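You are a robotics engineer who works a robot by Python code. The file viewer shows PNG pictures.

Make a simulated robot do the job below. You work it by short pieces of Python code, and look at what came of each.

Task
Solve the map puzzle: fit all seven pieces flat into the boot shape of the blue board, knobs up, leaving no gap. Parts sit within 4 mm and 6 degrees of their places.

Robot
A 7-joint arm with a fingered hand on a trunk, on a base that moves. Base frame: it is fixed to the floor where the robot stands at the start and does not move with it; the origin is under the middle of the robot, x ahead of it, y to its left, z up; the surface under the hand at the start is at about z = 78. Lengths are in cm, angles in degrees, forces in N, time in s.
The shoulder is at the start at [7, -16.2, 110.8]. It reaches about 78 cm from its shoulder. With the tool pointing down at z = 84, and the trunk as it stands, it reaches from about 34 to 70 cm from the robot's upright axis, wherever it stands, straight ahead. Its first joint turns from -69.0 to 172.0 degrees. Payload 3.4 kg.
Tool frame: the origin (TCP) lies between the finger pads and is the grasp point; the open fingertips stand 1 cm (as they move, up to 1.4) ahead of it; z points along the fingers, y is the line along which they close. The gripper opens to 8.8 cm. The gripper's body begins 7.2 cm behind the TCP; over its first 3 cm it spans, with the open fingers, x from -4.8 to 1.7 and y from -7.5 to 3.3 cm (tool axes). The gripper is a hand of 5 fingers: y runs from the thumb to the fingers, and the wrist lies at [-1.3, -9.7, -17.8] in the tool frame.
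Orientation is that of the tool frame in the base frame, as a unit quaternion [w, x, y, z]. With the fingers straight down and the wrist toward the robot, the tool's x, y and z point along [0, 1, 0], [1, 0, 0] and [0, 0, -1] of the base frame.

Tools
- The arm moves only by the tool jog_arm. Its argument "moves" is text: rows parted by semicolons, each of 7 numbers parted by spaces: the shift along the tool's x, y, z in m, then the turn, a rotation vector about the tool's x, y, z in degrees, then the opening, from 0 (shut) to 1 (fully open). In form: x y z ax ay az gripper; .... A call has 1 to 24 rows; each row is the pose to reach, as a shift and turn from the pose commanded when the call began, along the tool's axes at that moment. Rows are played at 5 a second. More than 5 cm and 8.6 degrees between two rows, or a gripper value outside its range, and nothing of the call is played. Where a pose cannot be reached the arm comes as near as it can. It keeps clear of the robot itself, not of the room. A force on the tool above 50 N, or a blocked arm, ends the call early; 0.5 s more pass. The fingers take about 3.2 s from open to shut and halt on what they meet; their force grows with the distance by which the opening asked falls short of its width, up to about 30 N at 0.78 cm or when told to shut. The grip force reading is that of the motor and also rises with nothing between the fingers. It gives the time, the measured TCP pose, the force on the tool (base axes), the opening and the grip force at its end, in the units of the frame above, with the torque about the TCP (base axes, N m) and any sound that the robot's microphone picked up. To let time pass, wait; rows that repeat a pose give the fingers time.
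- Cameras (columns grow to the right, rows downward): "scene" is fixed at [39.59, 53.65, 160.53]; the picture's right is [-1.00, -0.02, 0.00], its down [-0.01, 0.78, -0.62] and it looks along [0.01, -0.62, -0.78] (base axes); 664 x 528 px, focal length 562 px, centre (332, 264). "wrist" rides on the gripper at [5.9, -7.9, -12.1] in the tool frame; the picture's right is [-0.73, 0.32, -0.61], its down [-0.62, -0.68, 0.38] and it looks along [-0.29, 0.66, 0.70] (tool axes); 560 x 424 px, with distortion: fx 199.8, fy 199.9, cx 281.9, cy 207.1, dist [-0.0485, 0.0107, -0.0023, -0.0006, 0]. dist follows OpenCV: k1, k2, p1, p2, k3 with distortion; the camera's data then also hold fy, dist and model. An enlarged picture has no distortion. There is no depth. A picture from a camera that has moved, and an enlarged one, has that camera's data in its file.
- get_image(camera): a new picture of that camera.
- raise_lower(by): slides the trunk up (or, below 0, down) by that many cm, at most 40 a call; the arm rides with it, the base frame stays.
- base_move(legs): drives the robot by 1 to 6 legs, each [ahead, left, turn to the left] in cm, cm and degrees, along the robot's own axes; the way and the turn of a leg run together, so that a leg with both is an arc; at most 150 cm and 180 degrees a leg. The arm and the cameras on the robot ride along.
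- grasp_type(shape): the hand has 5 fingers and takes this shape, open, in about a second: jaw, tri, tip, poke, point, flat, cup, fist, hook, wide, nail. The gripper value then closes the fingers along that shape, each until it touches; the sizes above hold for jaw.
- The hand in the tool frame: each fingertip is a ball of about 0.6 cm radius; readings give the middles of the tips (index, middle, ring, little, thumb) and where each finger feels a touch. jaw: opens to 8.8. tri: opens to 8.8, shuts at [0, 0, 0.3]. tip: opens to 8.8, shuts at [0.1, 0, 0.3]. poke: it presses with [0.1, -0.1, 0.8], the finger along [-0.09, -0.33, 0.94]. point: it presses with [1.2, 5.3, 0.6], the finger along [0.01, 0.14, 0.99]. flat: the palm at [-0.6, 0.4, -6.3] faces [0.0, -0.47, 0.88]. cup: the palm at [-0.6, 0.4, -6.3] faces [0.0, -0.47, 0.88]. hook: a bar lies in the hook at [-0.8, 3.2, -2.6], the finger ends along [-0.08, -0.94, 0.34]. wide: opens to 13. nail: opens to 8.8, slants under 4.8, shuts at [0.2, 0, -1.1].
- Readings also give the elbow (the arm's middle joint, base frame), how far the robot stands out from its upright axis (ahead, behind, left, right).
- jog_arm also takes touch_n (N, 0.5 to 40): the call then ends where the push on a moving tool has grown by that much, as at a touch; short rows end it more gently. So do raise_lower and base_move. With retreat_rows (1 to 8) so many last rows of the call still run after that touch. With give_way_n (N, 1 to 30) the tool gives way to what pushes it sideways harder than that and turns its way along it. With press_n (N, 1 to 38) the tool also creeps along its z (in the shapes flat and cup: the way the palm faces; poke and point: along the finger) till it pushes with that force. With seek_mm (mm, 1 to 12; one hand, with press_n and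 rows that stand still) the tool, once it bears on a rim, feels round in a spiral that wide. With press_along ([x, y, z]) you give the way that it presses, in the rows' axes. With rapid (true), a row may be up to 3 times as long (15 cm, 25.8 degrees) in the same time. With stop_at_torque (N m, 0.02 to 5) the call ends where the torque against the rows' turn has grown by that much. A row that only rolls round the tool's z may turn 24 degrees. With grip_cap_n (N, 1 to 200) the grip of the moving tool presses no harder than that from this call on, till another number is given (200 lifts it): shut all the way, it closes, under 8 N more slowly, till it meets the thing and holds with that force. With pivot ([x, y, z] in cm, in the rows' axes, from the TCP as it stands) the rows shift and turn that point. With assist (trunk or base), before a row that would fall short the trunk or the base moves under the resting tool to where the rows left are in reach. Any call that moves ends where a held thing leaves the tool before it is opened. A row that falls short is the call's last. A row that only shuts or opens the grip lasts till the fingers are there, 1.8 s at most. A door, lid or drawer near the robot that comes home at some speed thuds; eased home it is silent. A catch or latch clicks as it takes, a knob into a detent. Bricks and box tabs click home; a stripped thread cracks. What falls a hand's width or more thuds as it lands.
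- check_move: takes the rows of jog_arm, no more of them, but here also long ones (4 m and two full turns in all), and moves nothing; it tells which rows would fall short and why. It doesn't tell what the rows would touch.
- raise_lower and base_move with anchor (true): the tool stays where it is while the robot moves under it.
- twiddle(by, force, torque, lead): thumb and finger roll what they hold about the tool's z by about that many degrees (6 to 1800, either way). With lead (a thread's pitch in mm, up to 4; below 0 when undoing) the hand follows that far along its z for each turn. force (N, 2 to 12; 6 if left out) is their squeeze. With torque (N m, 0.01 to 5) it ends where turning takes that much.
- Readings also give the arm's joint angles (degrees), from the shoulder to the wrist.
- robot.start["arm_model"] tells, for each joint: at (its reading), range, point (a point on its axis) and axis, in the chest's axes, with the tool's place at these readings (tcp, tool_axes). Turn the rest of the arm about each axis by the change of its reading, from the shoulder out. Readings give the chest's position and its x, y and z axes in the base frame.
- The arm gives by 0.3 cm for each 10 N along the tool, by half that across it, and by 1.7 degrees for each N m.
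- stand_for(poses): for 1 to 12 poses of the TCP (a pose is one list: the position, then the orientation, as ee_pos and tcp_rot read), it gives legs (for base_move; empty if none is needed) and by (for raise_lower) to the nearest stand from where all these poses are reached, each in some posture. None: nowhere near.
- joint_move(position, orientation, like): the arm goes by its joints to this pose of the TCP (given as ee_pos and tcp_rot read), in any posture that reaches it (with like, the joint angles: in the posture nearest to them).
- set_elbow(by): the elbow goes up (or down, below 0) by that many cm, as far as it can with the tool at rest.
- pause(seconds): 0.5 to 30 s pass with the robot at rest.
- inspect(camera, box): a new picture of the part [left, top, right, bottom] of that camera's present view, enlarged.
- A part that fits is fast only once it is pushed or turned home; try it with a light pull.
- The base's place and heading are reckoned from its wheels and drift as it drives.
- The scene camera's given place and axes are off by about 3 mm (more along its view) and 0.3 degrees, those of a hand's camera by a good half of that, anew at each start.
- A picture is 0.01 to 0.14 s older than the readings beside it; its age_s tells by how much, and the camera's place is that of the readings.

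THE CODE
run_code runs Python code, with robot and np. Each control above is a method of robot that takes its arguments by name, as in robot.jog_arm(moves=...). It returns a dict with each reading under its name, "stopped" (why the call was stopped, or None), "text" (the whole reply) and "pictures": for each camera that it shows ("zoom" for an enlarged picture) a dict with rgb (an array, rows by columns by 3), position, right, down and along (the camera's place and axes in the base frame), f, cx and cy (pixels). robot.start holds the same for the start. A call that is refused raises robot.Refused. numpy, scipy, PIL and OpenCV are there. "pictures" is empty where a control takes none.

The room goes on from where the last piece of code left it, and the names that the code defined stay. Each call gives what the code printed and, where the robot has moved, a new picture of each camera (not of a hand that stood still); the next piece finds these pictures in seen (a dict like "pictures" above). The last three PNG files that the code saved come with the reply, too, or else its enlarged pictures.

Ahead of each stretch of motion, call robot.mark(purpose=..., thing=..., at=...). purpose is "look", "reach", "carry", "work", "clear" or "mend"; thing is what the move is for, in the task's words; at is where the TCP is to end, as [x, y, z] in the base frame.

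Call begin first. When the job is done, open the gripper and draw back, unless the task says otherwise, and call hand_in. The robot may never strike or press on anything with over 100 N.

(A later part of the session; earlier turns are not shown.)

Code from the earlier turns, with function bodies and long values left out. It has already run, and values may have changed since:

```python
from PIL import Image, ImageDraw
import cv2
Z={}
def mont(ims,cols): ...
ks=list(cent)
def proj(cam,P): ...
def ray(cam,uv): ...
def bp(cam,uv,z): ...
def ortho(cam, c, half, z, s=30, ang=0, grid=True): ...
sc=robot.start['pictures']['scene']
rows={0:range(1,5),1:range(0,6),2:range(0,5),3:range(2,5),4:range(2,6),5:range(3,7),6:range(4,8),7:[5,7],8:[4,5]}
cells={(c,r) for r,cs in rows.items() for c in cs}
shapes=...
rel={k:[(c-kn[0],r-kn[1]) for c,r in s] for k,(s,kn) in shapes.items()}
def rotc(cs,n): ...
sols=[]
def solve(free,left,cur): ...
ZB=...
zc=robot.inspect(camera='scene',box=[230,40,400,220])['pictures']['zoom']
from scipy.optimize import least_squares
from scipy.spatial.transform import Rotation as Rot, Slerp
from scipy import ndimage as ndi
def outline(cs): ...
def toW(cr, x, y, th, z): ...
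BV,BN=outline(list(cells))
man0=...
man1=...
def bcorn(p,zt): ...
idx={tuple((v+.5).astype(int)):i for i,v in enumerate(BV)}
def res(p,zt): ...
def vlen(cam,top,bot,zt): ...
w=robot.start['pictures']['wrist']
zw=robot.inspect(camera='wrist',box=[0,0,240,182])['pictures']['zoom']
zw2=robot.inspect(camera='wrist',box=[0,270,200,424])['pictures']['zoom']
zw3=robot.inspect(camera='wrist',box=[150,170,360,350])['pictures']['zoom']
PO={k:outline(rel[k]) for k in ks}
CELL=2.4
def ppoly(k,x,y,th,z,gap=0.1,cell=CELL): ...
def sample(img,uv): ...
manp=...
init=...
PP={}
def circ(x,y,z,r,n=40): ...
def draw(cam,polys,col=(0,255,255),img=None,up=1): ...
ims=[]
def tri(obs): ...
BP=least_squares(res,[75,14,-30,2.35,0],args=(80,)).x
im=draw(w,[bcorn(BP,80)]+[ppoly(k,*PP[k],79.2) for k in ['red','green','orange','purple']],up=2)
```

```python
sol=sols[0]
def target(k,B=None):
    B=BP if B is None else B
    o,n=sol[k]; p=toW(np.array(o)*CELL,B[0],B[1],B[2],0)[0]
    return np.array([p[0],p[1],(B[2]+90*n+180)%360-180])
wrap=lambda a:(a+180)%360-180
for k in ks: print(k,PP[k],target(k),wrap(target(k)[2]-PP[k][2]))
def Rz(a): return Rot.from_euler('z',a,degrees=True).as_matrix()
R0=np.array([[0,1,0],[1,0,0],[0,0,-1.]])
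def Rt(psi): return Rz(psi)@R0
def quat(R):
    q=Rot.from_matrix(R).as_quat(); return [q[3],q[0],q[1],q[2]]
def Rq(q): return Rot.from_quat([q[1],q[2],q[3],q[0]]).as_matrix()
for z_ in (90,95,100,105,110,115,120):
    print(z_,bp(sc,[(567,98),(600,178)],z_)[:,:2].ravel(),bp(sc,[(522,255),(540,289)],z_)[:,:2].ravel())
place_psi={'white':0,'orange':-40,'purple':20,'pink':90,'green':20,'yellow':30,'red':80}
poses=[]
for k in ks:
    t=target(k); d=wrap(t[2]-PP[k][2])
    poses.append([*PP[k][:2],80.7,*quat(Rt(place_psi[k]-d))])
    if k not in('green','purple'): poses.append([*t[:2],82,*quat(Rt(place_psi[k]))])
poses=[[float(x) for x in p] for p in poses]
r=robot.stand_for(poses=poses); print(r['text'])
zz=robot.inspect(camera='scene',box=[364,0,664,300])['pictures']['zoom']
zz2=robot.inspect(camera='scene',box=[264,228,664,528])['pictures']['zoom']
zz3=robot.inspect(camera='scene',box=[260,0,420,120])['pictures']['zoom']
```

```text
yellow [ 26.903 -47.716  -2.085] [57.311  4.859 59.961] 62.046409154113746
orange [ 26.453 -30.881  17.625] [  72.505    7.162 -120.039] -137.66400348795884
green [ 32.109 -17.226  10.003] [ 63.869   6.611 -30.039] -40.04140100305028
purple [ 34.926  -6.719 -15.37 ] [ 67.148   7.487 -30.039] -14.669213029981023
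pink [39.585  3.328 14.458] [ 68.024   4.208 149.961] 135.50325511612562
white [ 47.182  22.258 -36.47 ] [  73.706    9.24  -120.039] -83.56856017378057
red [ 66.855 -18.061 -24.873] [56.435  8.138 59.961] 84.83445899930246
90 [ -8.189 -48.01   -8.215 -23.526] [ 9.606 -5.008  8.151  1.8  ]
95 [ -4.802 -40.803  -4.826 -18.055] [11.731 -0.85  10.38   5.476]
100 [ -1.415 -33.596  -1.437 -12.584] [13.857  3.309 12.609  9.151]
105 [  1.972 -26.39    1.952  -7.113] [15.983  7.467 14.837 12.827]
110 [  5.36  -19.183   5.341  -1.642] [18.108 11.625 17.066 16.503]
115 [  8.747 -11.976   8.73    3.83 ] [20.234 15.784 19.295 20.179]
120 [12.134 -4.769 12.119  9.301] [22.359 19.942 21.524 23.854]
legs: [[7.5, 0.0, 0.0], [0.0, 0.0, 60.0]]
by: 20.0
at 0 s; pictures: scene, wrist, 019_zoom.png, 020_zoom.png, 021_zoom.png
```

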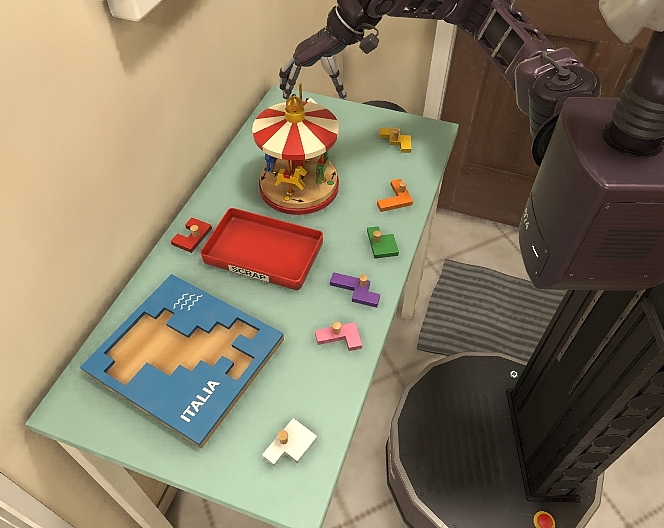

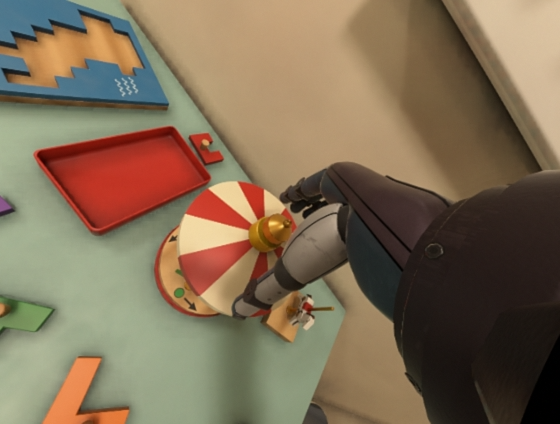

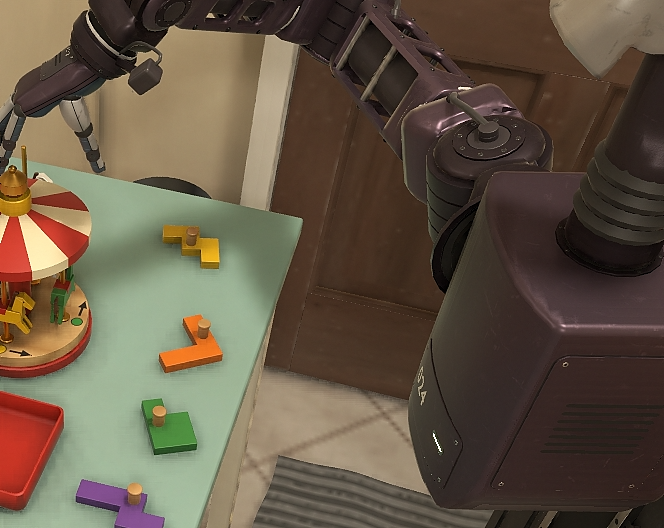

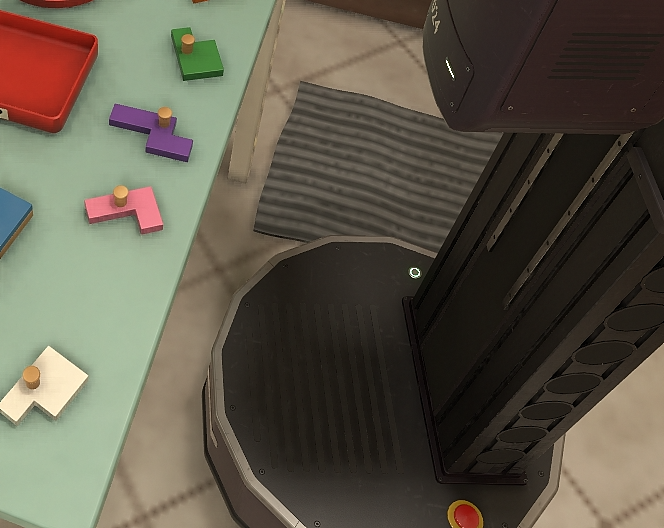

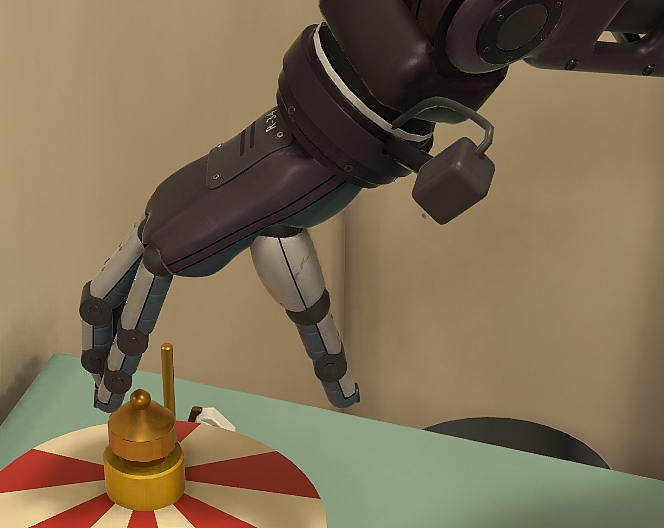

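```python
am=robot.start['arm_model']
Q0=np.array(am['at']); LIM=np.array(am['range']); AP=np.array(am['point']); AX=np.array(am['axis']); AX/=np.linalg.norm(AX,axis=1)[:,None]
def fk(q):
    R=np.eye(3);t=np.zeros(3);pts=[];axs=[]
    for i in range(7):
        pts.append(R@AP[i]+t); axs.append(R@AX[i])
        Ri=Rot.from_rotvec(AX[i]*np.radians(q[i]-Q0[i])).as_matrix()
        t=t+R@(AP[i]-Ri@AP[i]); R=R@Ri
    return R@np.array(am['tcp'])+t,R@np.array(am['tool_axes']).T,np.array(pts),np.array(axs)
p_,Rzero,pts0,axs0=fk(np.zeros(7))
print(p_,Rzero,pts0,axs0,sep='\n')
```

```text
[  4.018 -14.844 -77.007]
[[ 0.     0.799 -0.602]
 [ 1.    -0.001 -0.002]
 [-0.002 -0.602 -0.799]]
[[  6.98   -9.26    0.02 ]
 [  6.984 -15.92    0.037]
 [  6.98  -15.938  -9.232]
 [  9.835 -15.987 -30.856]
 [  6.988 -16.012 -39.213]
 [  6.984 -16.061 -56.969]
 [  6.988 -16.069 -62.467]]
[[ 0.    -1.     0.002]
 [-1.    -0.    -0.   ]
 [ 0.    -0.002 -1.   ]
 [-0.    -1.     0.002]
 [ 0.    -0.002 -1.   ]
 [-0.    -1.     0.002]
 [-0.    -0.002 -1.   ]]
at 0 s; pictures: none, as the robot has not moved
```

```python
SH=np.array([6.98,-15.92,0.03]); EL=np.array([2.85,0,-30.9]); FA=np.array([-2.85,0,-26.11])
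RZ=np.array([[0,.7986,-.6018],[1,0,0],[0,-.6018,-.7986]])
WT=Rzero.T@(pts0[5]-p_); print(WT)
def Ry(a): return Rot.from_euler('y',a,degrees=True).as_matrix()
_q4=np.linspace(0,150,601); _d=np.array([np.linalg.norm(EL+Ry(-a)@FA) for a in _q4])
PHI=np.radians(np.arange(-30,151,3.))
def ik_all(p,R,stand):
    bx,by,h,zs=stand
    B=Rz(h); o=np.array([bx,by,zs])
    pc=B.T@(np.asarray(p)-o); Rc=B.T@R
    W=pc+Rc@WT-SH; d=np.linalg.norm(W)
    if d>_d[8] or d<_d[-1]: return None
    q4=np.interp(-d,-_d,_q4); R4=Ry(-q4)
    w3=(EL+R4@FA)/d; e3=EL-(EL@w3)*w3; e3/=np.linalg.norm(e3); F3=np.stack([w3,e3,np.cross(w3,e3)],1)
    n=W/d; u=np.array([0,0,-1.]); u=u-(u@n)*n; u/=np.linalg.norm(u); v=np.cross(u,n)  # v: to the right
    e=np.cos(PHI)[:,None]*u+np.sin(PHI)[:,None]*v
    F=np.stack([np.broadcast_to(n,e.shape),e,np.cross(n,e)],2)
    R3=F@F3.T
    a=-Rot.from_matrix(R3).as_euler('YXZ',degrees=True)
    Rw=np.transpose(R3@R4,(0,2,1))@Rc@RZ.T
    b=-Rot.from_matrix(Rw).as_euler('ZYZ',degrees=True)
    q=np.concatenate([a,np.full((len(a),1),q4),b],1)
    E=(R3@EL+SH)@B.T+o
    return q,E,(W+SH)@B.T+o
q,E,W=ik_all(robot.start['ee_pos'],R0,(0,-.25,0,110.84))
i=np.argmin(np.abs(q-Q0).sum(1)); print(q[i],E[i],np.degrees(PHI[i]))
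def margin(p,R,stand,full=False):
    r=ik_all(p,R,stand)
    if r is None: return (-50,None,None) if full else -50
    q,E,W=r
    m=np.minimum(q-LIM[:,0],LIM[:,1]-q); m[:,3]=np.minimum(q[:,3]-12,LIM[3,1]-q[:,3])
    m=m.min(1)
    B=Rz(stand[2]); o=np.array([stand[0],stand[1],stand[3]])
    def box(P):
        c=(P-o)@B
        return np.linalg.norm(np.maximum(0,np.maximum(np.array([-22,-10,-13])-c,c-np.array([14,10,40]))),axis=-1)
    cl=np.min([box(E*(1-t)+W*t) for t in (0,.33,.66,1)],0)-6
    cl=np.minimum(cl,box(np.asarray(p)+R@[5.9,-7.9,-12.1])-3)
    m=np.minimum(m,cl*5)
    m=np.minimum(m,(E[:,2]-92)*3)
    m=np.minimum(m,(125-np.degrees(PHI)))
    i=np.argmax(m)
    return (m[i],q[i],E[i]) if full else m[i]
prange={'white':(-50,40),'orange':(-65,-10),'purple':(-40,110),'pink':(40,150),'green':(-40,110),'yellow':(-10,130),'red':(50,130)}
def evalstand(st,step=10):
    out={}
    for k in ks:
        t=target(k); d=wrap(t[2]-PP[k][2]); best=(-99,0)
        for ps in np.arange(prange[k][0],prange[k][1]+1,step):
            m=margin([*t[:2],82],Rt(ps),st)
            if m<=best[0]: continue
            m=min(m,margin([*PP[k][:2],80.7],Rt(ps-d),st))
            if m<=best[0]: continue
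            m=min(m,margin([*t[:2],87],Rt(ps),st),margin([*PP[k][:2],87],Rt(ps-d),st))
            if m>best[0]: best=(round(float(m),1),int(ps))
        out[k]=best
        if best[0]<0: break
    return out
import time
t0=time.time(); RES=[]
for h in (0,20,40,60):
  for sx in (18,22,26,30):
    for sy in (-16,-11,-6,-1):
      for zs in (120,126,132):
        b=np.array([sx,sy])-(Rz(h)@SH)[:2]
        o=evalstand((*b,h,zs)); RES.append((min(v[0] for v in o.values()),(*b.round(1),h,zs),(sx,sy),o))
RES.sort(key=lambda r:-r[0])
for h in (0,20,40,60):
    for r in [r for r in RES if r[1][2]==h][:5]: print(r[0],np.array(r[1]),r[2],r[3])
print(time.time()-t0)
```

```text
[ -1.264  -9.69  -17.785]
[ 74.226  81.617 -53.189 119.882  76.235 -79.938  37.112] [ 13.952 -46.407 110.675] 75.0
5.3 [ 19.   14.9   0.  132. ] (26, -1) {'yellow': (27.6, 30), 'orange': (5.3, -65), 'green': (13.5, 0), 'purple': (23.0, 90), 'pink': (10.3, 110), 'white': (41.0, 30), 'red': (41.0, 80)}
3.1 [ 23.   14.9   0.  132. ] (30, -1) {'yellow': (23.6, 30), 'orange': (3.1, -65), 'green': (12.0, -10), 'purple': (18.2, 100), 'pink': (8.5, 130), 'white': (38.4, 40), 'red': (37.5, 90)}
2.7 [ 15.    4.9   0.  132. ] (22, -11) {'yellow': (27.1, 30), 'orange': (9.3, -25), 'green': (23.6, 50), 'purple': (18.7, 80), 'pink': (2.7, 40), 'white': (23.0, 20), 'red': (40.1, 90)}
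2.7 [ 15.    9.9   0.  132. ] (22, -6) {'yellow': (28.6, 30), 'orange': (8.3, -45), 'green': (20.0, 60), 'purple': (21.6, 80), 'pink': (2.7, 40), 'white': (32.4, 20), 'red': (40.3, 90)}
2.7 [ 23.    9.9   0.  132. ] (30, -6) {'yellow': (23.7, 30), 'orange': (2.7, -65), 'green': (11.9, -10), 'purple': (16.5, 110), 'pink': (9.4, 140), 'white': (36.5, 30), 'red': (38.9, 100)}
2.0 [  6.   11.6  20.  132. ] (18, -1) {'yellow': (29.7, 20), 'orange': (2.7, -25), 'green': (19.4, -10), 'purple': (21.2, 60), 'pink': (2.0, 40), 'white': (13.0, 0), 'red': (39.1, 70)}
2.0 [ 10.   11.6  20.  132. ] (22, -1) {'yellow': (28.2, 20), 'orange': (2.9, -55), 'green': (16.9, -10), 'purple': (18.4, 90), 'pink': (2.0, 40), 'white': (38.4, 10), 'red': (41.0, 80)}
1.9 [ 10.    6.6  20.  132. ] (22, -6) {'yellow': (26.2, 20), 'orange': (1.9, -45), 'green': (15.5, -10), 'purple': (21.6, 80), 'pink': (5.0, 40), 'white': (34.5, 10), 'red': (40.3, 90)}
1.9 [ 14.    6.6  20.  132. ] (26, -6) {'yellow': (24.5, 30), 'orange': (1.9, -65), 'green': (11.8, 10), 'purple': (20.6, 110), 'pink': (5.9, 40), 'white': (41.3, 30), 'red': (41.0, 90)}
1.9 [ 14.   11.6  20.  132. ] (26, -1) {'yellow': (26.5, 20), 'orange': (1.9, -65), 'green': (13.3, -10), 'purple': (18.2, 110), 'pink': (10.3, 110), 'white': (41.0, 30), 'red': (41.0, 80)}
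1.8 [ 10.4   1.7  40.  132. ] (26, -6) {'yellow': (19.6, 40), 'orange': (1.8, -65), 'green': (6.6, 40), 'purple': (14.2, 110), 'pink': (5.9, 40), 'white': (41.3, 30), 'red': (37.0, 100)}
0.3 [ 14.4   1.7  40.  132. ] (30, -6) {'yellow': (17.2, 40), 'orange': (0.3, -65), 'green': (3.4, 50), 'purple': (10.5, 110), 'pink': (9.4, 140), 'white': (41.0, 40), 'red': (33.6, 110)}
0.2 [ 10.4   6.7  40.  132. ] (26, -1) {'yellow': (24.9, 20), 'orange': (0.2, -65), 'green': (6.7, 30), 'purple': (11.7, 60), 'pink': (10.3, 110), 'white': (41.0, 30), 'red': (35.9, 90)}
0.0 [  6.4   6.7  40.  132. ] (22, -1) {'yellow': (26.6, 20), 'orange': (0.0, -55), 'green': (12.7, 10), 'purple': (16.5, 40), 'pink': (2.0, 40), 'white': (38.4, 10), 'red': (40.0, 80)}
-0.1 [ 10.4  -3.3  40.  132. ] (26, -11) {'yellow': (15.2, 60), 'orange': (-0.1, -45)}
-0.4 [  4.7  -4.1  60.  132. ] (22, -6) {'yellow': (13.8, 10), 'orange': (-0.4, -45)}
-0.9 [  4.7   0.9  60.  132. ] (22, -1) {'yellow': (18.9, 40), 'orange': (-0.9, -55)}
-0.9 [ 12.7 -14.1  60.  126. ] (30, -16) {'yellow': (-0.9, -10)}
-1.2 [  4.7  -9.1  60.  132. ] (22, -11) {'yellow': (11.6, -10), 'orange': (-1.2, -25)}
-1.5 [  4.7 -14.1  60.  120. ] (22, -16) {'yellow': (-1.5, 70)}
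12.051878213882446
at 0 s; pictures: none, as the robot has not moved
```

```python
t0=time.time(); RES=[]
for h in (-40,-20,0,20):
  for sx in (20,24,28,32):
    for sy in (-14,-9,-4,1):
      for zs in (132,136,140,144):
        b=np.array([sx,sy])-(Rz(h)@SH)[:2]
        o=evalstand((*b,h,zs)); RES.append((min(v[0] for v in o.values()),(*b.round(1),h,zs),(sx,sy),o))
RES.sort(key=lambda r:-r[0])
for h in (-40,-20,0,20):
    for r in [r for r in RES if r[1][2]==h][:6]: print(r[0],np.array(r[1]),r[2],r[3])
print(time.time()-t0)
print('leg foot',bp(sc,[(408,318)],0), 'table corners',bp(sc,[(27,425),(459,124),(279,85),(322,527)],78))
for z_ in (20,25,30): print('column',z_,bp(sc,[(507,393),(529,497),(578,497),(392,430),(465,355)],z_)[:,:2].ravel())
zl=robot.inspect(camera='scene',box=[0,380,200,528])
zl=robot.inspect(camera='scene',box=[0,0,300,240])
```

```text
5.0 [ 32.9  12.7 -40.  132. ] (28, -4) {'yellow': (28.6, 40), 'orange': (5.0, -15), 'green': (23.0, 20), 'purple': (18.6, 90), 'pink': (5.6, 120), 'white': (17.8, 30), 'red': (36.9, 80)}
5.0 [ 32.9  17.7 -40.  136. ] (28, 1) {'yellow': (24.7, -10), 'orange': (5.0, -45), 'green': (26.0, 10), 'purple': (28.9, 50), 'pink': (7.5, 100), 'white': (20.2, 20), 'red': (41.4, 70)}
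3.7 [ 28.9  17.7 -40.  132. ] (24, 1) {'yellow': (30.4, 20), 'orange': (4.8, -35), 'green': (27.2, 10), 'purple': (24.0, 60), 'pink': (3.7, 90), 'white': (16.3, 20), 'red': (38.3, 70)}
3.6 [ 32.9  17.7 -40.  132. ] (28, 1) {'yellow': (25.2, 20), 'orange': (3.6, -35), 'green': (23.2, 10), 'purple': (22.7, 70), 'pink': (9.5, 110), 'white': (23.6, 30), 'red': (38.3, 80)}
3.6 [ 36.9  17.7 -40.  132. ] (32, 1) {'yellow': (19.6, 20), 'orange': (3.6, -45), 'green': (20.0, 20), 'purple': (20.7, 60), 'pink': (5.7, 150), 'white': (27.1, 20), 'red': (34.1, 100)}
3.0 [ 36.9  12.7 -40.  132. ] (32, -4) {'yellow': (22.5, 40), 'orange': (5.0, -35), 'green': (20.0, 20), 'purple': (16.2, 110), 'pink': (3.0, 150), 'white': (22.5, 20), 'red': (33.9, 90)}
7.3 [ 26.9  18.3 -20.  136. ] (28, 1) {'yellow': (24.1, 0), 'orange': (7.3, -65), 'green': (21.8, 20), 'purple': (26.0, 60), 'pink': (7.5, 100), 'white': (33.1, 30), 'red': (42.8, 80)}
6.2 [ 26.9  18.3 -20.  132. ] (28, 1) {'yellow': (25.2, 20), 'orange': (6.2, -55), 'green': (17.0, 30), 'purple': (22.7, 70), 'pink': (9.5, 110), 'white': (34.5, 30), 'red': (38.3, 80)}
5.6 [ 26.9  13.3 -20.  132. ] (28, -4) {'yellow': (28.6, 40), 'orange': (8.0, -45), 'green': (18.6, 40), 'purple': (19.8, 110), 'pink': (5.6, 120), 'white': (30.4, 20), 'red': (41.0, 90)}
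5.6 [ 30.9   8.3 -20.  132. ] (32, -9) {'yellow': (24.0, 40), 'orange': (5.6, -25), 'green': (14.1, 60), 'purple': (13.3, 110), 'pink': (9.1, 150), 'white': (24.2, 20), 'red': (39.0, 100)}
5.0 [ 30.9  13.3 -20.  132. ] (32, -4) {'yellow': (22.5, 40), 'orange': (5.0, -35), 'green': (14.0, 60), 'purple': (16.2, 110), 'pink': (9.0, 150), 'white': (31.2, 20), 'red': (37.1, 100)}
4.3 [ 30.9  18.3 -20.  132. ] (32, 1) {'yellow': (19.6, 20), 'orange': (4.3, -55), 'green': (13.8, -20), 'purple': (18.1, 80), 'pink': (5.8, 150), 'white': (32.4, 40), 'red': (35.6, 100)}
7.3 [ 21.   16.9   0.  136. ] (28, 1) {'yellow': (23.4, 0), 'orange': (7.3, -65), 'green': (17.7, -20), 'purple': (22.3, 80), 'pink': (7.5, 100), 'white': (42.9, 30), 'red': (42.8, 80)}
4.4 [ 21.   16.9   0.  132. ] (28, 1) {'yellow': (25.2, 20), 'orange': (4.4, -55), 'green': (13.0, -10), 'purple': (20.0, 90), 'pink': (9.5, 110), 'white': (38.0, 40), 'red': (38.3, 80)}
4.0 [ 21.   11.9   0.  132. ] (28, -4) {'yellow': (25.6, 30), 'orange': (4.0, -65), 'green': (12.8, 80), 'purple': (19.8, 110), 'pink': (5.6, 120), 'white': (39.1, 30), 'red': (41.0, 90)}
3.7 [ 17.   16.9   0.  132. ] (24, 1) {'yellow': (31.5, 20), 'orange': (7.6, -65), 'green': (16.0, -10), 'purple': (24.0, 80), 'pink': (3.7, 90), 'white': (40.7, 20), 'red': (40.8, 80)}
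3.5 [ 13.    6.9   0.  132. ] (20, -9) {'yellow': (28.6, 30), 'orange': (8.1, -15), 'green': (26.0, 50), 'purple': (20.1, 70), 'pink': (3.5, 40), 'white': (12.0, 10), 'red': (41.0, 90)}
2.8 [ 13.   11.9   0.  132. ] (20, -4) {'yellow': (30.3, 20), 'orange': (8.4, -35), 'green': (22.8, 50), 'purple': (23.9, 70), 'pink': (2.8, 40), 'white': (25.7, 10), 'red': (41.0, 80)}
6.2 [ 16.    3.6  20.  140. ] (28, -9) {'yellow': (27.8, 30), 'orange': (8.0, -15), 'green': (17.3, 80), 'purple': (22.5, 70), 'pink': (6.2, 40), 'white': (20.2, 10), 'red': (47.0, 90)}
5.9 [ 20.    3.6  20.  140. ] (32, -9) {'yellow': (25.2, 30), 'orange': (6.5, -45), 'green': (14.0, 90), 'purple': (25.3, 100), 'pink': (5.9, 40), 'white': (37.2, 20), 'red': (47.0, 90)}
5.7 [ 20.   -1.4  20.  140. ] (32, -14) {'yellow': (23.3, 50), 'orange': (5.7, -25), 'green': (17.0, 90), 'purple': (29.0, 80), 'pink': (6.1, 40), 'white': (28.3, 10), 'red': (47.0, 100)}
5.4 [ 16.    8.6  20.  140. ] (28, -4) {'yellow': (27.5, 0), 'orange': (8.0, -35), 'green': (17.7, 0), 'purple': (20.0, 80), 'pink': (5.4, 40), 'white': (30.5, 10), 'red': (45.6, 80)}
5.3 [ 12.    3.6  20.  136. ] (24, -9) {'yellow': (27.2, 30), 'orange': (5.3, -25), 'green': (18.0, 80), 'purple': (24.9, 70), 'pink': (7.0, 40), 'white': (20.1, 10), 'red': (44.0, 90)}
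5.3 [ 16.   13.6  20.  136. ] (28, 1) {'yellow': (22.9, 0), 'orange': (5.3, -65), 'green': (16.1, -10), 'purple': (15.6, 30), 'pink': (7.5, 100), 'white': (42.9, 30), 'red': (42.8, 80)}
17.199259757995605
leg foot [[ 15.424 -51.48    0.   ]] table corners [[ 86.729  19.952  78.   ]
 [ 11.491 -54.679  78.   ]
 [ 54.831 -69.698  78.   ]
 [ 41.264  33.784  78.   ]]
column 20 [ -6.655 -14.674  -7.109  12.347 -18.88   12.167  24.949  -3.834   3.156 -26.162]
column 25 [ -5.01  -12.243  -5.448  13.817 -16.8    13.643  25.47   -1.789   4.452 -23.323]
column 30 [ -3.364  -9.812  -3.786  15.286 -14.72   15.119  25.991   0.256   5.748 -20.483]
at 0 s; pictures: 023_zoom.png, 024_zoom.png
```

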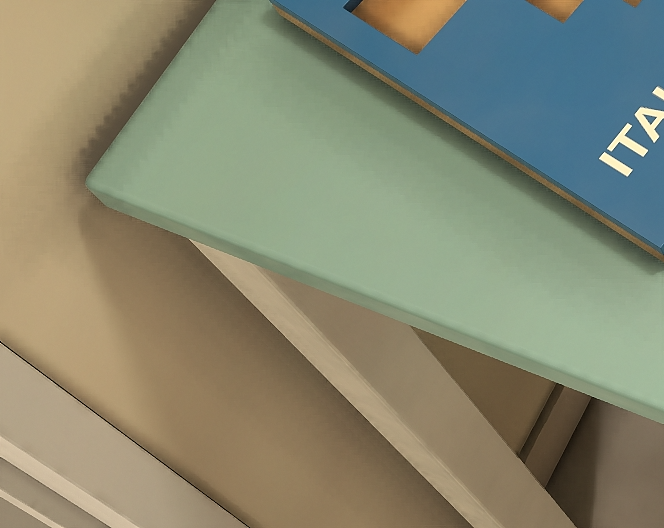

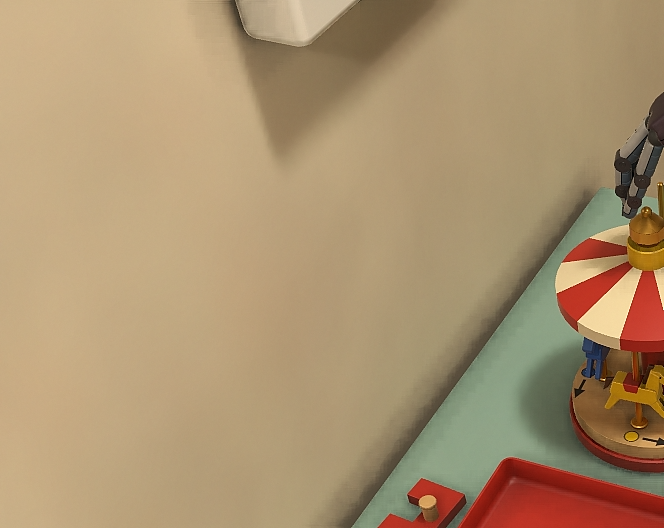

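```python
PS=np.arange(-110,181,10)
for st in [(14,6,0,134),(14,4,20,138),(18,0,20,139),(18,4,10,137)]:
    print(st); print(' '*13,' '.join('%4d'%p for p in PS))
    for k in ks:
        t=target(k)
        print('%-7s pick '%k,' '.join('%4.0f'%margin([*PP[k][:2],81],Rt(p),st) for p in PS))
        print('%-7s place'%k,' '.join('%4.0f'%margin([*t[:2],82],Rt(p),st) for p in PS))
st=(14,4,20,138)
for k,ps in [('orange',-25),('pink',45),('pink',100)]:
    t=target(k); d=wrap(t[2]-PP[k][2])
    print(k,margin([*PP[k][:2],81],Rt(ps-d),st,True),margin([*t[:2],82],Rt(ps),st,True))
```

```text
yellow  pick    30   31   30   29   28   29   30   31   34   32   26  -12  -50  -50  -50  -50  -50  -50  -50  -50  -50  -50  -50  -50  -50  -50  -50  -50    9   10
yellow  place   -3   -2    0    2    4    6    9   13   16   20   25   29   33   37   42   49   53   54   53   50   45   41   36   32   26   20   15  -12  -50  -50
orange  pick    13   18   18   17   15   14   13   13   14   15   17   18   20   22   21   19   18   16   16   16   14   13   11   11   10    8    8    8    6    5
orange  place  -50  -50  -50  -50  -50  -50  -50  -50   12   23   29   32   33   33   30   25   15  -50  -50  -50  -50  -50  -50  -50  -50  -50  -50  -50  -50  -50
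green   pick     2    6    9   13   18   19    8    7    8   11   12   14   16   17   18   19   22   22   21   21   21   22   22   20   19   17   16   14   14   12
green   place  -50  -50  -50  -50   10   11   12   15   19   22   26   30   35   41   48   53   55   51   46   40   32   22  -50  -50  -50  -50  -50  -50  -50  -50
purple  pick    10    7    5    1   -1   -2    2    6    9   12   13    3   11   19   20   21   22   24   26   28   32   35   34   32   29   29   26   25   23   22
purple  place  -50  -50  -50  -50  -50  -50   16   17   20   24   28   33   38   45   50   48   44   39   32   22  -50  -50  -50  -50  -50  -50  -50  -50  -50  -50
pink    pick    10    8    6    5    3    1   -1    5   11   18   26   31   35   38   41   41   41   42   43   45   46   48   45   42   38   35   33   30   27   25
pink    place  -50  -50  -50  -50  -50   15   16   19   22   26   30   35   41   48   50   47   43   37   29   18  -50  -50  -50  -50  -50  -50  -50  -50  -50  -50
white   pick   -50  -50  -50  -50  -50  -50    2    4    6    8   11   16   20   24   28   33   38   41   41   41   41   40   38   35   32   28   19  -50  -50  -50
white   place  -50  -50  -50  -50  -50  -50  -50  -50  -50  -50   13   20   22   22   18  -50  -50  -50  -50  -50  -50  -50  -50  -50  -50  -50  -50  -50  -50  -50
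red     pick   -50   12   18   22   23   26   28   32   36   40   48   53   50   46   41   34   25  -12  -50  -50  -50  -50  -50  -50  -50  -50  -50  -50  -50  -50
red     place   -1   -0    1    2    4    6    8   11   14   18   22   27   31   35   39   46   52   54   53   51   47   44   38   34   28   23   17  -50  -50  -50
(18, 0, 20, 139)
              -110 -100  -90  -80  -70  -60  -50  -40  -30  -20  -10    0   10   20   30   40   50   60   70   80   90  100  110  120  130  140  150  160  170  180
yellow  pick    26   25   24   23   23   23   25   25   27   29   28   25   15  -50  -50  -50  -50  -50  -50  -50  -50  -50  -50  -50  -50  -50    7    8    8   11
yellow  place   -7   -5   -3   -1    1    4    6   10   14   18   22   27   31   35   39   44   50   54   55   53   50   46   41   37   32   27   22   17   13  -12
orange  pick    14   14   11    8    7    6    5    6    6    7    9   11   15   17   18   18   17   16   15   15   14   14   12   11   11    9    8    7    5    8
orange  place  -50  -50  -50  -50  -50  -50  -50  -50   16   27   31   36   38   39   37   35   30   22  -50  -50  -50  -50  -50  -50  -50  -50  -50  -50  -50  -50
green   pick     9    6    3   -1   -5   -8   -8   -7   -5   -4   -3   -0    5    8   12   15   17   19   20   19   20   20   22   21   20   19   18   17   17   16
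green   place  -50  -50  -50  -50    9   10   11   12   16   20   24   28   32   37   42   50   53   53   52   47   41   34   25  -12  -50  -50  -50  -50  -50  -50
purple  pick     9    7    4    1   -2   -4   -7   -8   -6   -3   -1    1    2    2   -2   -1   17   20   24   28   32   36   39   38   36   35   32   32   29   28
purple  place  -50  -50  -50  -50  -50  -50   14   15   17   20   25   29   34   39   47   50   50   46   41   34   25  -50  -50  -50  -50  -50  -50  -50  -50  -50
pink    pick    11    8    6    4    1   -1   -2   -3    2    8   14   21   29   36   40   43   44   44   45   46   47   48   50   48   45   41   38   35   32   29
pink    place  -50  -50  -50  -50  -50   13   14   15   19   23   27   32   36   42   49   53   50   46   41   34   24  -50  -50  -50  -50  -50  -50  -50  -50  -50
white   pick   -50  -50  -50  -50  -50  -50  -50  -50    1    4    8   11   16   20   24   28   31   32   33   34   33   32   30   28   24   19  -50  -50  -50  -50
white   place  -50  -50  -50  -50  -50  -50  -50  -50  -50  -50   19   25   28   29   28   25   18  -50  -50  -50  -50  -50  -50  -50  -50  -50  -50  -50  -50  -50
red     pick     9   10   14   17   19   21   25   29   33   38   42   49   55   57   54   50   44   38   30   20  -50  -50  -50  -50  -50  -50  -50  -50  -50  -50
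red     place  -50   -2   -1    0    2    3    5    8   12   16   20   24   29   33   37   41   47   53   55   54   52   48   44   39   34   29   23   17  -50  -50
(18, 4, 10, 137)
              -110 -100  -90  -80  -70  -60  -50  -40  -30  -20  -10    0   10   20   30   40   50   60   70   80   90  100  110  120  130  140  150  160  170  180
yellow  pick    27   31   29   29   29   29   30   31   33   32   29   26   20  -50  -50  -50  -50  -50  -50  -50  -50  -50  -50  -50  -50  -50    5    6    7    8
yellow  place   -7   -6   -3   -1    0    3    7   10   14   18   22   26   30   34   37   44   50   53   52   50   47   43   38   34   29   24   20   15   11    7
orange  pick    14   19   17   16   14   12   11   12   13   15   17   18   20   21   20   18   17   16   16   15   14   13   11   11   10    8    8    6    5    4
orange  place  -50  -50  -50  -50  -50  -50  -50  -12   23   27   31   36   38   40   40   36   31   23  -50  -50  -50  -50  -50  -50  -50  -50  -50  -50  -50  -50
green   pick     5    2    3    1   -8   -7   -6   -4    1    5    9   10   13   16   17   19   20   20   20   20   21   23   22   20   19   17   17   15   14   13
green   place  -50  -50  -50    6    8    8   10   11   15   19   23   27   31   36   43   50   51   51   50   49   42   35   26  -12  -50  -50  -50  -50  -50  -50
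purple  pick     7    3    1   -2   -6   -9   -7   -4   -1    1    3    3   -3   -2   17   19   21   24   28   32   35   37   35   34   32   30   29   26   26   23
purple  place  -50  -50  -50  -50  -50   11   13   14   16   19   24   28   33   40   47   47   47   47   42   35   25  -50  -50  -50  -50  -50  -50  -50  -50  -50
pink    pick     7    5    3    1   -1   -3   -5   -1    5   11   18   26   34   37   39   38   38   39   40   41   43   44   46   44   41   38   35   32   29   26
pink    place  -50  -50  -50  -50   11   11   13   14   18   21   26   30   36   43   50   50   50   47   41   33   23  -50  -50  -50  -50  -50  -50  -50  -50  -50
white   pick   -50  -50  -50  -50  -50  -50   -5   -3    1    5    9   13   17   21   25   29   32   33   34   34   33   32   30   28   24   20   15    8  -50  -50
white   place  -50  -50  -50  -50  -50  -50  -50  -50  -50   18   26   30   33   33   31   27   20  -50  -50  -50  -50  -50  -50  -50  -50  -50  -50  -50  -50  -50
red     pick     8    9   14   15   18   21   25   28   32   36   42   49   54   55   52   47   41   34   24  -50  -50  -50  -50  -50  -50  -50  -50  -50  -50  -50
red     place   -6   -5   -3   -1    1    3    5    8   12   16   20   24   28   32   35   40   48   52   53   51   49   44   41   36   31   26   21   16   11  -50
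orange (np.float64(10.999999999999986), array([ -48.118,   36.997,   13.896,   69.559,   93.171,  -68.347, -148.78 ]), array([ 17.309, -32.107, 119.77 ])) (np.float64(18.455097473119235), array([ 33.233,  -4.398,  -2.67 ,  30.455, -42.747, -46.097,  74.774]), array([ 43.247,   0.366, 113.829]))
pink (np.float64(6.47801042776085), array([  55.416,    3.956, -139.084,   83.35 ,   72.549,  -74.522, -148.756]), array([ 48.896,  -0.527, 118.686])) (np.float64(45.33183758056982), array([ 20.254,  22.771, -30.009,  57.332,  46.915, -33.193, -24.059]), array([ 41.269, -14.346, 111.637]))
pink (np.float64(7.512206163276474), array([-24.698,  -0.451, -27.764,  95.012, -50.768, -73.488,  95.833]), array([ 15.492, -10.727, 108.913])) (-50, None, None)
at 0 s; pictures: none, as the robot has not moved
```

```python
def best(k,st,rng):
    t=target(k); d=wrap(t[2]-PP[k][2])
    return max((round(float(min(margin([*t[:2],82],Rt(ps),st),margin([*PP[k][:2],80.7],Rt(ps-d),st),margin([*t[:2],86],Rt(ps),st),margin([*PP[k][:2],84.5],Rt(ps-d),st))),1),ps) for ps in rng)
for b in [(14,4,20),(16,4,20),(16,8,20),(18,4,20),(18,8,10),(12,2,35),(14,4,30)]:
    print(b,(np.array(b[:2])+(Rz(b[2])@SH)[:2]).round(1),'leg',round(np.hypot(b[0]-44.1,b[1]-28.1)-29.3,1),[(zs,best('pink',(*b,zs),range(80,150,5)),best('orange',(*b,zs),range(-60,0,5))) for zs in (124,128,132,136)])
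for ps in (-60,-45,-30,-15,0):
    print(ps,margin([*PP['yellow'][:2],80.7],Rt(ps),(0,0,0,110.8),True))
n=np.array([.948,-.317,0])
for d in (72,74,76,78):
    r_=ray(sc,[(135,21)])[0]; print(d,sc['position']+r_*(d-n@sc['position'])/(n@r_))
    r_=ray(w,[(442,0),(537,170)]); print('   ',(w['position']+r_*((d-n@w['position'])/(r_@n))[:,None]).ravel())
Image.fromarray(draw(zc,[circ(47.8,-32.6,94,8.4),circ(47.8,-32.6,78,8.6)])).save('a.png')
```

```text
(14, 4, 20) [26.  -8.6] leg 9.3 [(124, (2.4, 135), (-2.9, -60)), (128, (4.7, 125), (0.5, -60)), (132, (0.4, 110), (4.9, -60)), (136, (-2.3, 80), (7.5, -35))]
(16, 4, 20) [28.  -8.6] leg 7.7 [(124, (1.1, 140), (-3.6, -60)), (128, (8.0, 140), (-0.5, -60)), (132, (6.7, 125), (3.2, -60)), (136, (-1.0, 105), (6.8, -45))]
(16, 8, 20) [28.  -4.6] leg 5.2 [(124, (-0.6, 125), (-4.8, -60)), (128, (7.7, 130), (-1.3, -60)), (132, (12.4, 125), (2.9, -60)), (136, (3.5, 105), (7.5, -60))]
(18, 4, 20) [30.  -8.6] leg 6.2 [(124, (0.2, 145), (-5.3, -55)), (128, (8.7, 145), (-0.9, -60)), (132, (9.0, 140), (2.5, -60)), (136, (0.7, 115), (6.6, -60))]
(18, 8, 10) [27.6 -6.5] leg 3.6 [(124, (0.7, 130), (-3.6, -60)), (128, (8.5, 135), (0.2, -55)), (132, (6.6, 120), (4.6, -55)), (136, (-1.1, 100), (9.5, -50))]
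(12, 2, 35) [26.8 -7. ] leg 12.1 [(124, (1.5, 130), (-3.9, -60)), (128, (9.0, 130), (-1.2, -60)), (132, (4.1, 115), (3.4, -60)), (136, (0.3, 80), (6.0, -50))]
(14, 4, 30) [28.  -6.3] leg 9.3 [(124, (0.4, 130), (-4.8, -60)), (128, (8.3, 135), (-1.2, -60)), (132, (9.6, 125), (2.2, -55)), (136, (1.4, 105), (6.3, -55))]
-60 (np.float64(5.013233079749), array([-60.126,  57.544,  45.439, 127.99 ,  29.99 , -75.987,  78.701]), array([ -4.917, -43.083, 101.69 ]))
-45 (np.float64(11.684858713239088), array([-54.315,  48.978,  47.945, 126.328,  35.336, -68.906,  52.839]), array([ -7.083, -40.622,  98.38 ]))
-30 (np.float64(13.181933025245655), array([-50.687,  44.181,  51.297, 122.909,  46.289, -64.01 ,  27.472]), array([ -7.837, -39.05 ,  96.394]))
-15 (np.float64(14.098457342806938), array([-51.275,  44.328,  53.925, 118.067,  60.28 , -59.836,   5.141]), array([ -7.959, -39.16 ,  96.699]))
0 (np.float64(15.171766789999424), array([-50.828,  45.965,  55.208, 112.201,  74.533, -60.182, -17.221]), array([ -7.34 , -39.761,  97.065]))
72 [ 68.535 -22.173 119.938]
    [ 65.939 -29.937 118.033  59.935 -47.89  117.709]
74 [ 69.66  -25.119 118.361]
    [ 67.958 -30.209 118.309  61.541 -49.398 117.963]
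76 [ 70.784 -28.065 116.784]
    [ 69.977 -30.48  118.585  63.147 -50.905 118.217]
78 [ 71.909 -31.011 115.206]
    [ 71.995 -30.752 118.861  64.752 -52.413 118.471]
at 0 s; pictures: a.png
```

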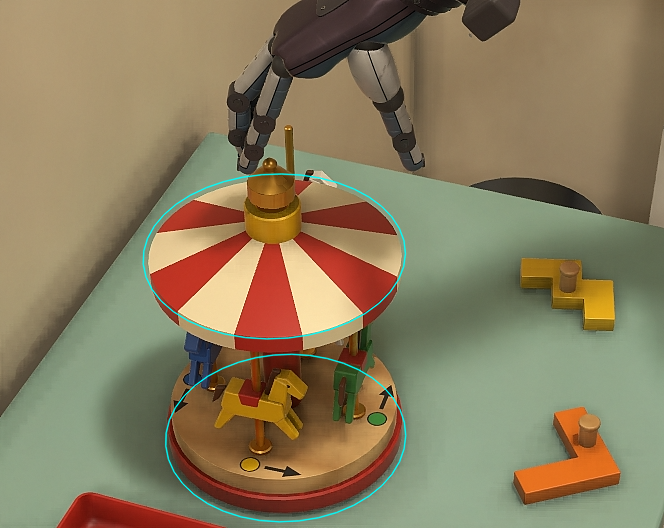

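```python
from scipy.interpolate import BSpline
LOG=[]; ST={'r':robot.start}
def upd(r,show=True):
    ST['r']=r; LOG.append({k:v for k,v in r.items() if k!='pictures'})
    if show:
        R=Rq(r['tcp_rot']); e=Rot.from_matrix(R@R0.T).as_euler('ZYX',degrees=True)
        print('t',r['time'],'stop',r['stopped'],'pos',np.array(r['ee_pos']),'ypr',e.round(2),'F',np.array(r['contact_force']),'w',r['gripper_width'],'gf',r['grip_force'])
        print('  q',np.array(r['joint angles']),'elbow',np.array(r['elbow']),'chest',np.array(r['chest position']))
    return r
def cur():
    r=ST['r']; return np.array(r['ee_pos'],float),Rq(r['tcp_rot'])
def yaw(R): return np.degrees(np.arctan2(R[1,1],R[0,1]))
def rowsof(poses,p0=None,R0_=None):
    if p0 is None: p0,R0_=cur()
    out=[]
    for p,R,g in poses:
        d=R0_.T@(np.asarray(p)-p0)/100; a=Rot.from_matrix(R0_.T@R).as_rotvec(degrees=True)
        out.append('%.5f %.5f %.5f %.3f %.3f %.3f %.4f'%(*d,*a,g))
    return '; '.join(out)
def path(ctrl,g,vmax=4.0,wmax=7.5,Rend=None,nmin=3):
    # ctrl: control points (x,y,z,psi) after the current pose; smooth B-spline, eased
    p0,Rc=cur(); C=np.array([[*p0,yaw(Rc)]]+[list(c) for c in ctrl],float)
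    k=min(2,len(C)-1); kn=np.r_[[0]*k,np.linspace(0,1,len(C)-k+1),[1]*k]
    S=BSpline(kn,C,k)(np.linspace(0,1,400))
    ds=np.maximum(np.linalg.norm(np.diff(S[:,:3],axis=0),axis=1)/vmax,np.abs(np.diff(S[:,3]))/wmax)
    s=np.r_[0,np.cumsum(ds+1e-9)]
    for n in range(nmin,60):
        v=np.minimum(1,np.minimum(np.arange(1,n+1),np.arange(n,0,-1))/3.0)
        if v.sum()>=s[-1]: break
    u=np.cumsum(v)/v.sum()
    P=np.stack([np.interp(u*s[-1],s,S[:,i]) for i in range(4)],1)
    e0=Rot.from_matrix(Rt(C[0,3]).T@Rc).as_rotvec()
    e1=np.zeros(3) if Rend is None else Rot.from_matrix(Rt(C[-1,3]).T@Rend).as_rotvec()
    gs=g if callable(g) else (lambda x:g)
    return [(P[i,:3],Rt(P[i,3])@Rot.from_rotvec(e0*(1-u[i])+e1*u[i]).as_matrix(),gs(u[i])) for i in range(n)]
def check(poses):
    r=robot.check_move(moves=rowsof(poses)); print(len(poses),'rows:',r['text'][:700]); return r
def go(poses,**kw): return upd(robot.jog_arm(moves=rowsof(poses),**kw))
robot.mark(purpose='reach',thing='yellow piece',at=[26.9,-47.7,80.7])
r=upd(robot.raise_lower(by=7))
r=upd(robot.grasp_type(shape='tri')); print(r['text'])
KN=np.array([-0.2,0.05,0])
def over(xy,psi,z): 
    p=np.array([xy[0],xy[1],z])-Rt(psi)@KN; return [*p,psi]
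P1=path([over(PP['yellow'],-30,102),over(PP['yellow'],-30,85)],0.42)
check(P1)
```

```text
t 1.8 stop None pos [ 44.6  -31.99 108.94] ypr [0.   0.16 0.16] F [0.1 0.5 0.3] w 8.75 gf 0.1
  q [ 73.8  80.8 -52.  119.8  76.1 -81.   37.4] elbow [ 14.1  -46.38 117.39] chest [  0.08  -0.33 117.68]
t 2.7 stop None pos [ 44.48 -31.94 109.08] ypr [0.   0.08 0.08] F [0.  0.1 0.2] w 8.64 gf 0.1
  q [ 73.9  80.8 -51.9 119.8  76.2 -81.1  37.3] elbow [ 14.55 -46.09 117.14] chest [  0.07  -0.31 117.69]
time: 2.7
ee_pos: [44.48, -31.94, 109.08]
tcp_rot: [-0.001, 0.707, 0.707, 0.0]
contact_force: [0.0, 0.1, 0.2]
moment: [0.0, -0.01, -0.02]
gripper_width: 8.64
grip_force: 0.1
shape: tri
fingertips: [[0.71, 4.86, 0.18], [-0.69, 4.98, 0.26], [-2.07, -0.61, -4.26], [-3.14, -0.75, -4.71], [-0.01, -5.06, 0.06]]
joint angles: [73.9, 80.8, -51.9, 119.8, 76.2, -81.1, 37.3]
elbow: [14.55, -46.09, 117.14]
trunk travel left (down, up): [-66.4, 27.6]
robot x, y, heading: [0.29, 0.1, 0.2]
stands out: [51.0, 26.1, 26.1, 53.4]
chest position: [0.07, -0.31, 117.69]
chest axes: [[1.0, 0.0, -0.0002], [0.0, 1.0, 0.0023], [0.0002, -0.0023, 1.0]]
12 rows: every row is in reach
fingertips at the last pose, as now bent (base frame): [[31.6, -49.3, 84.8], [31.0, -50.5, 84.7], [25.4, -48.9, 89.3], [24.8, -49.7, 89.7], [22.7, -44.9, 84.9]]
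at 3 s; pictures: scene, wrist
```

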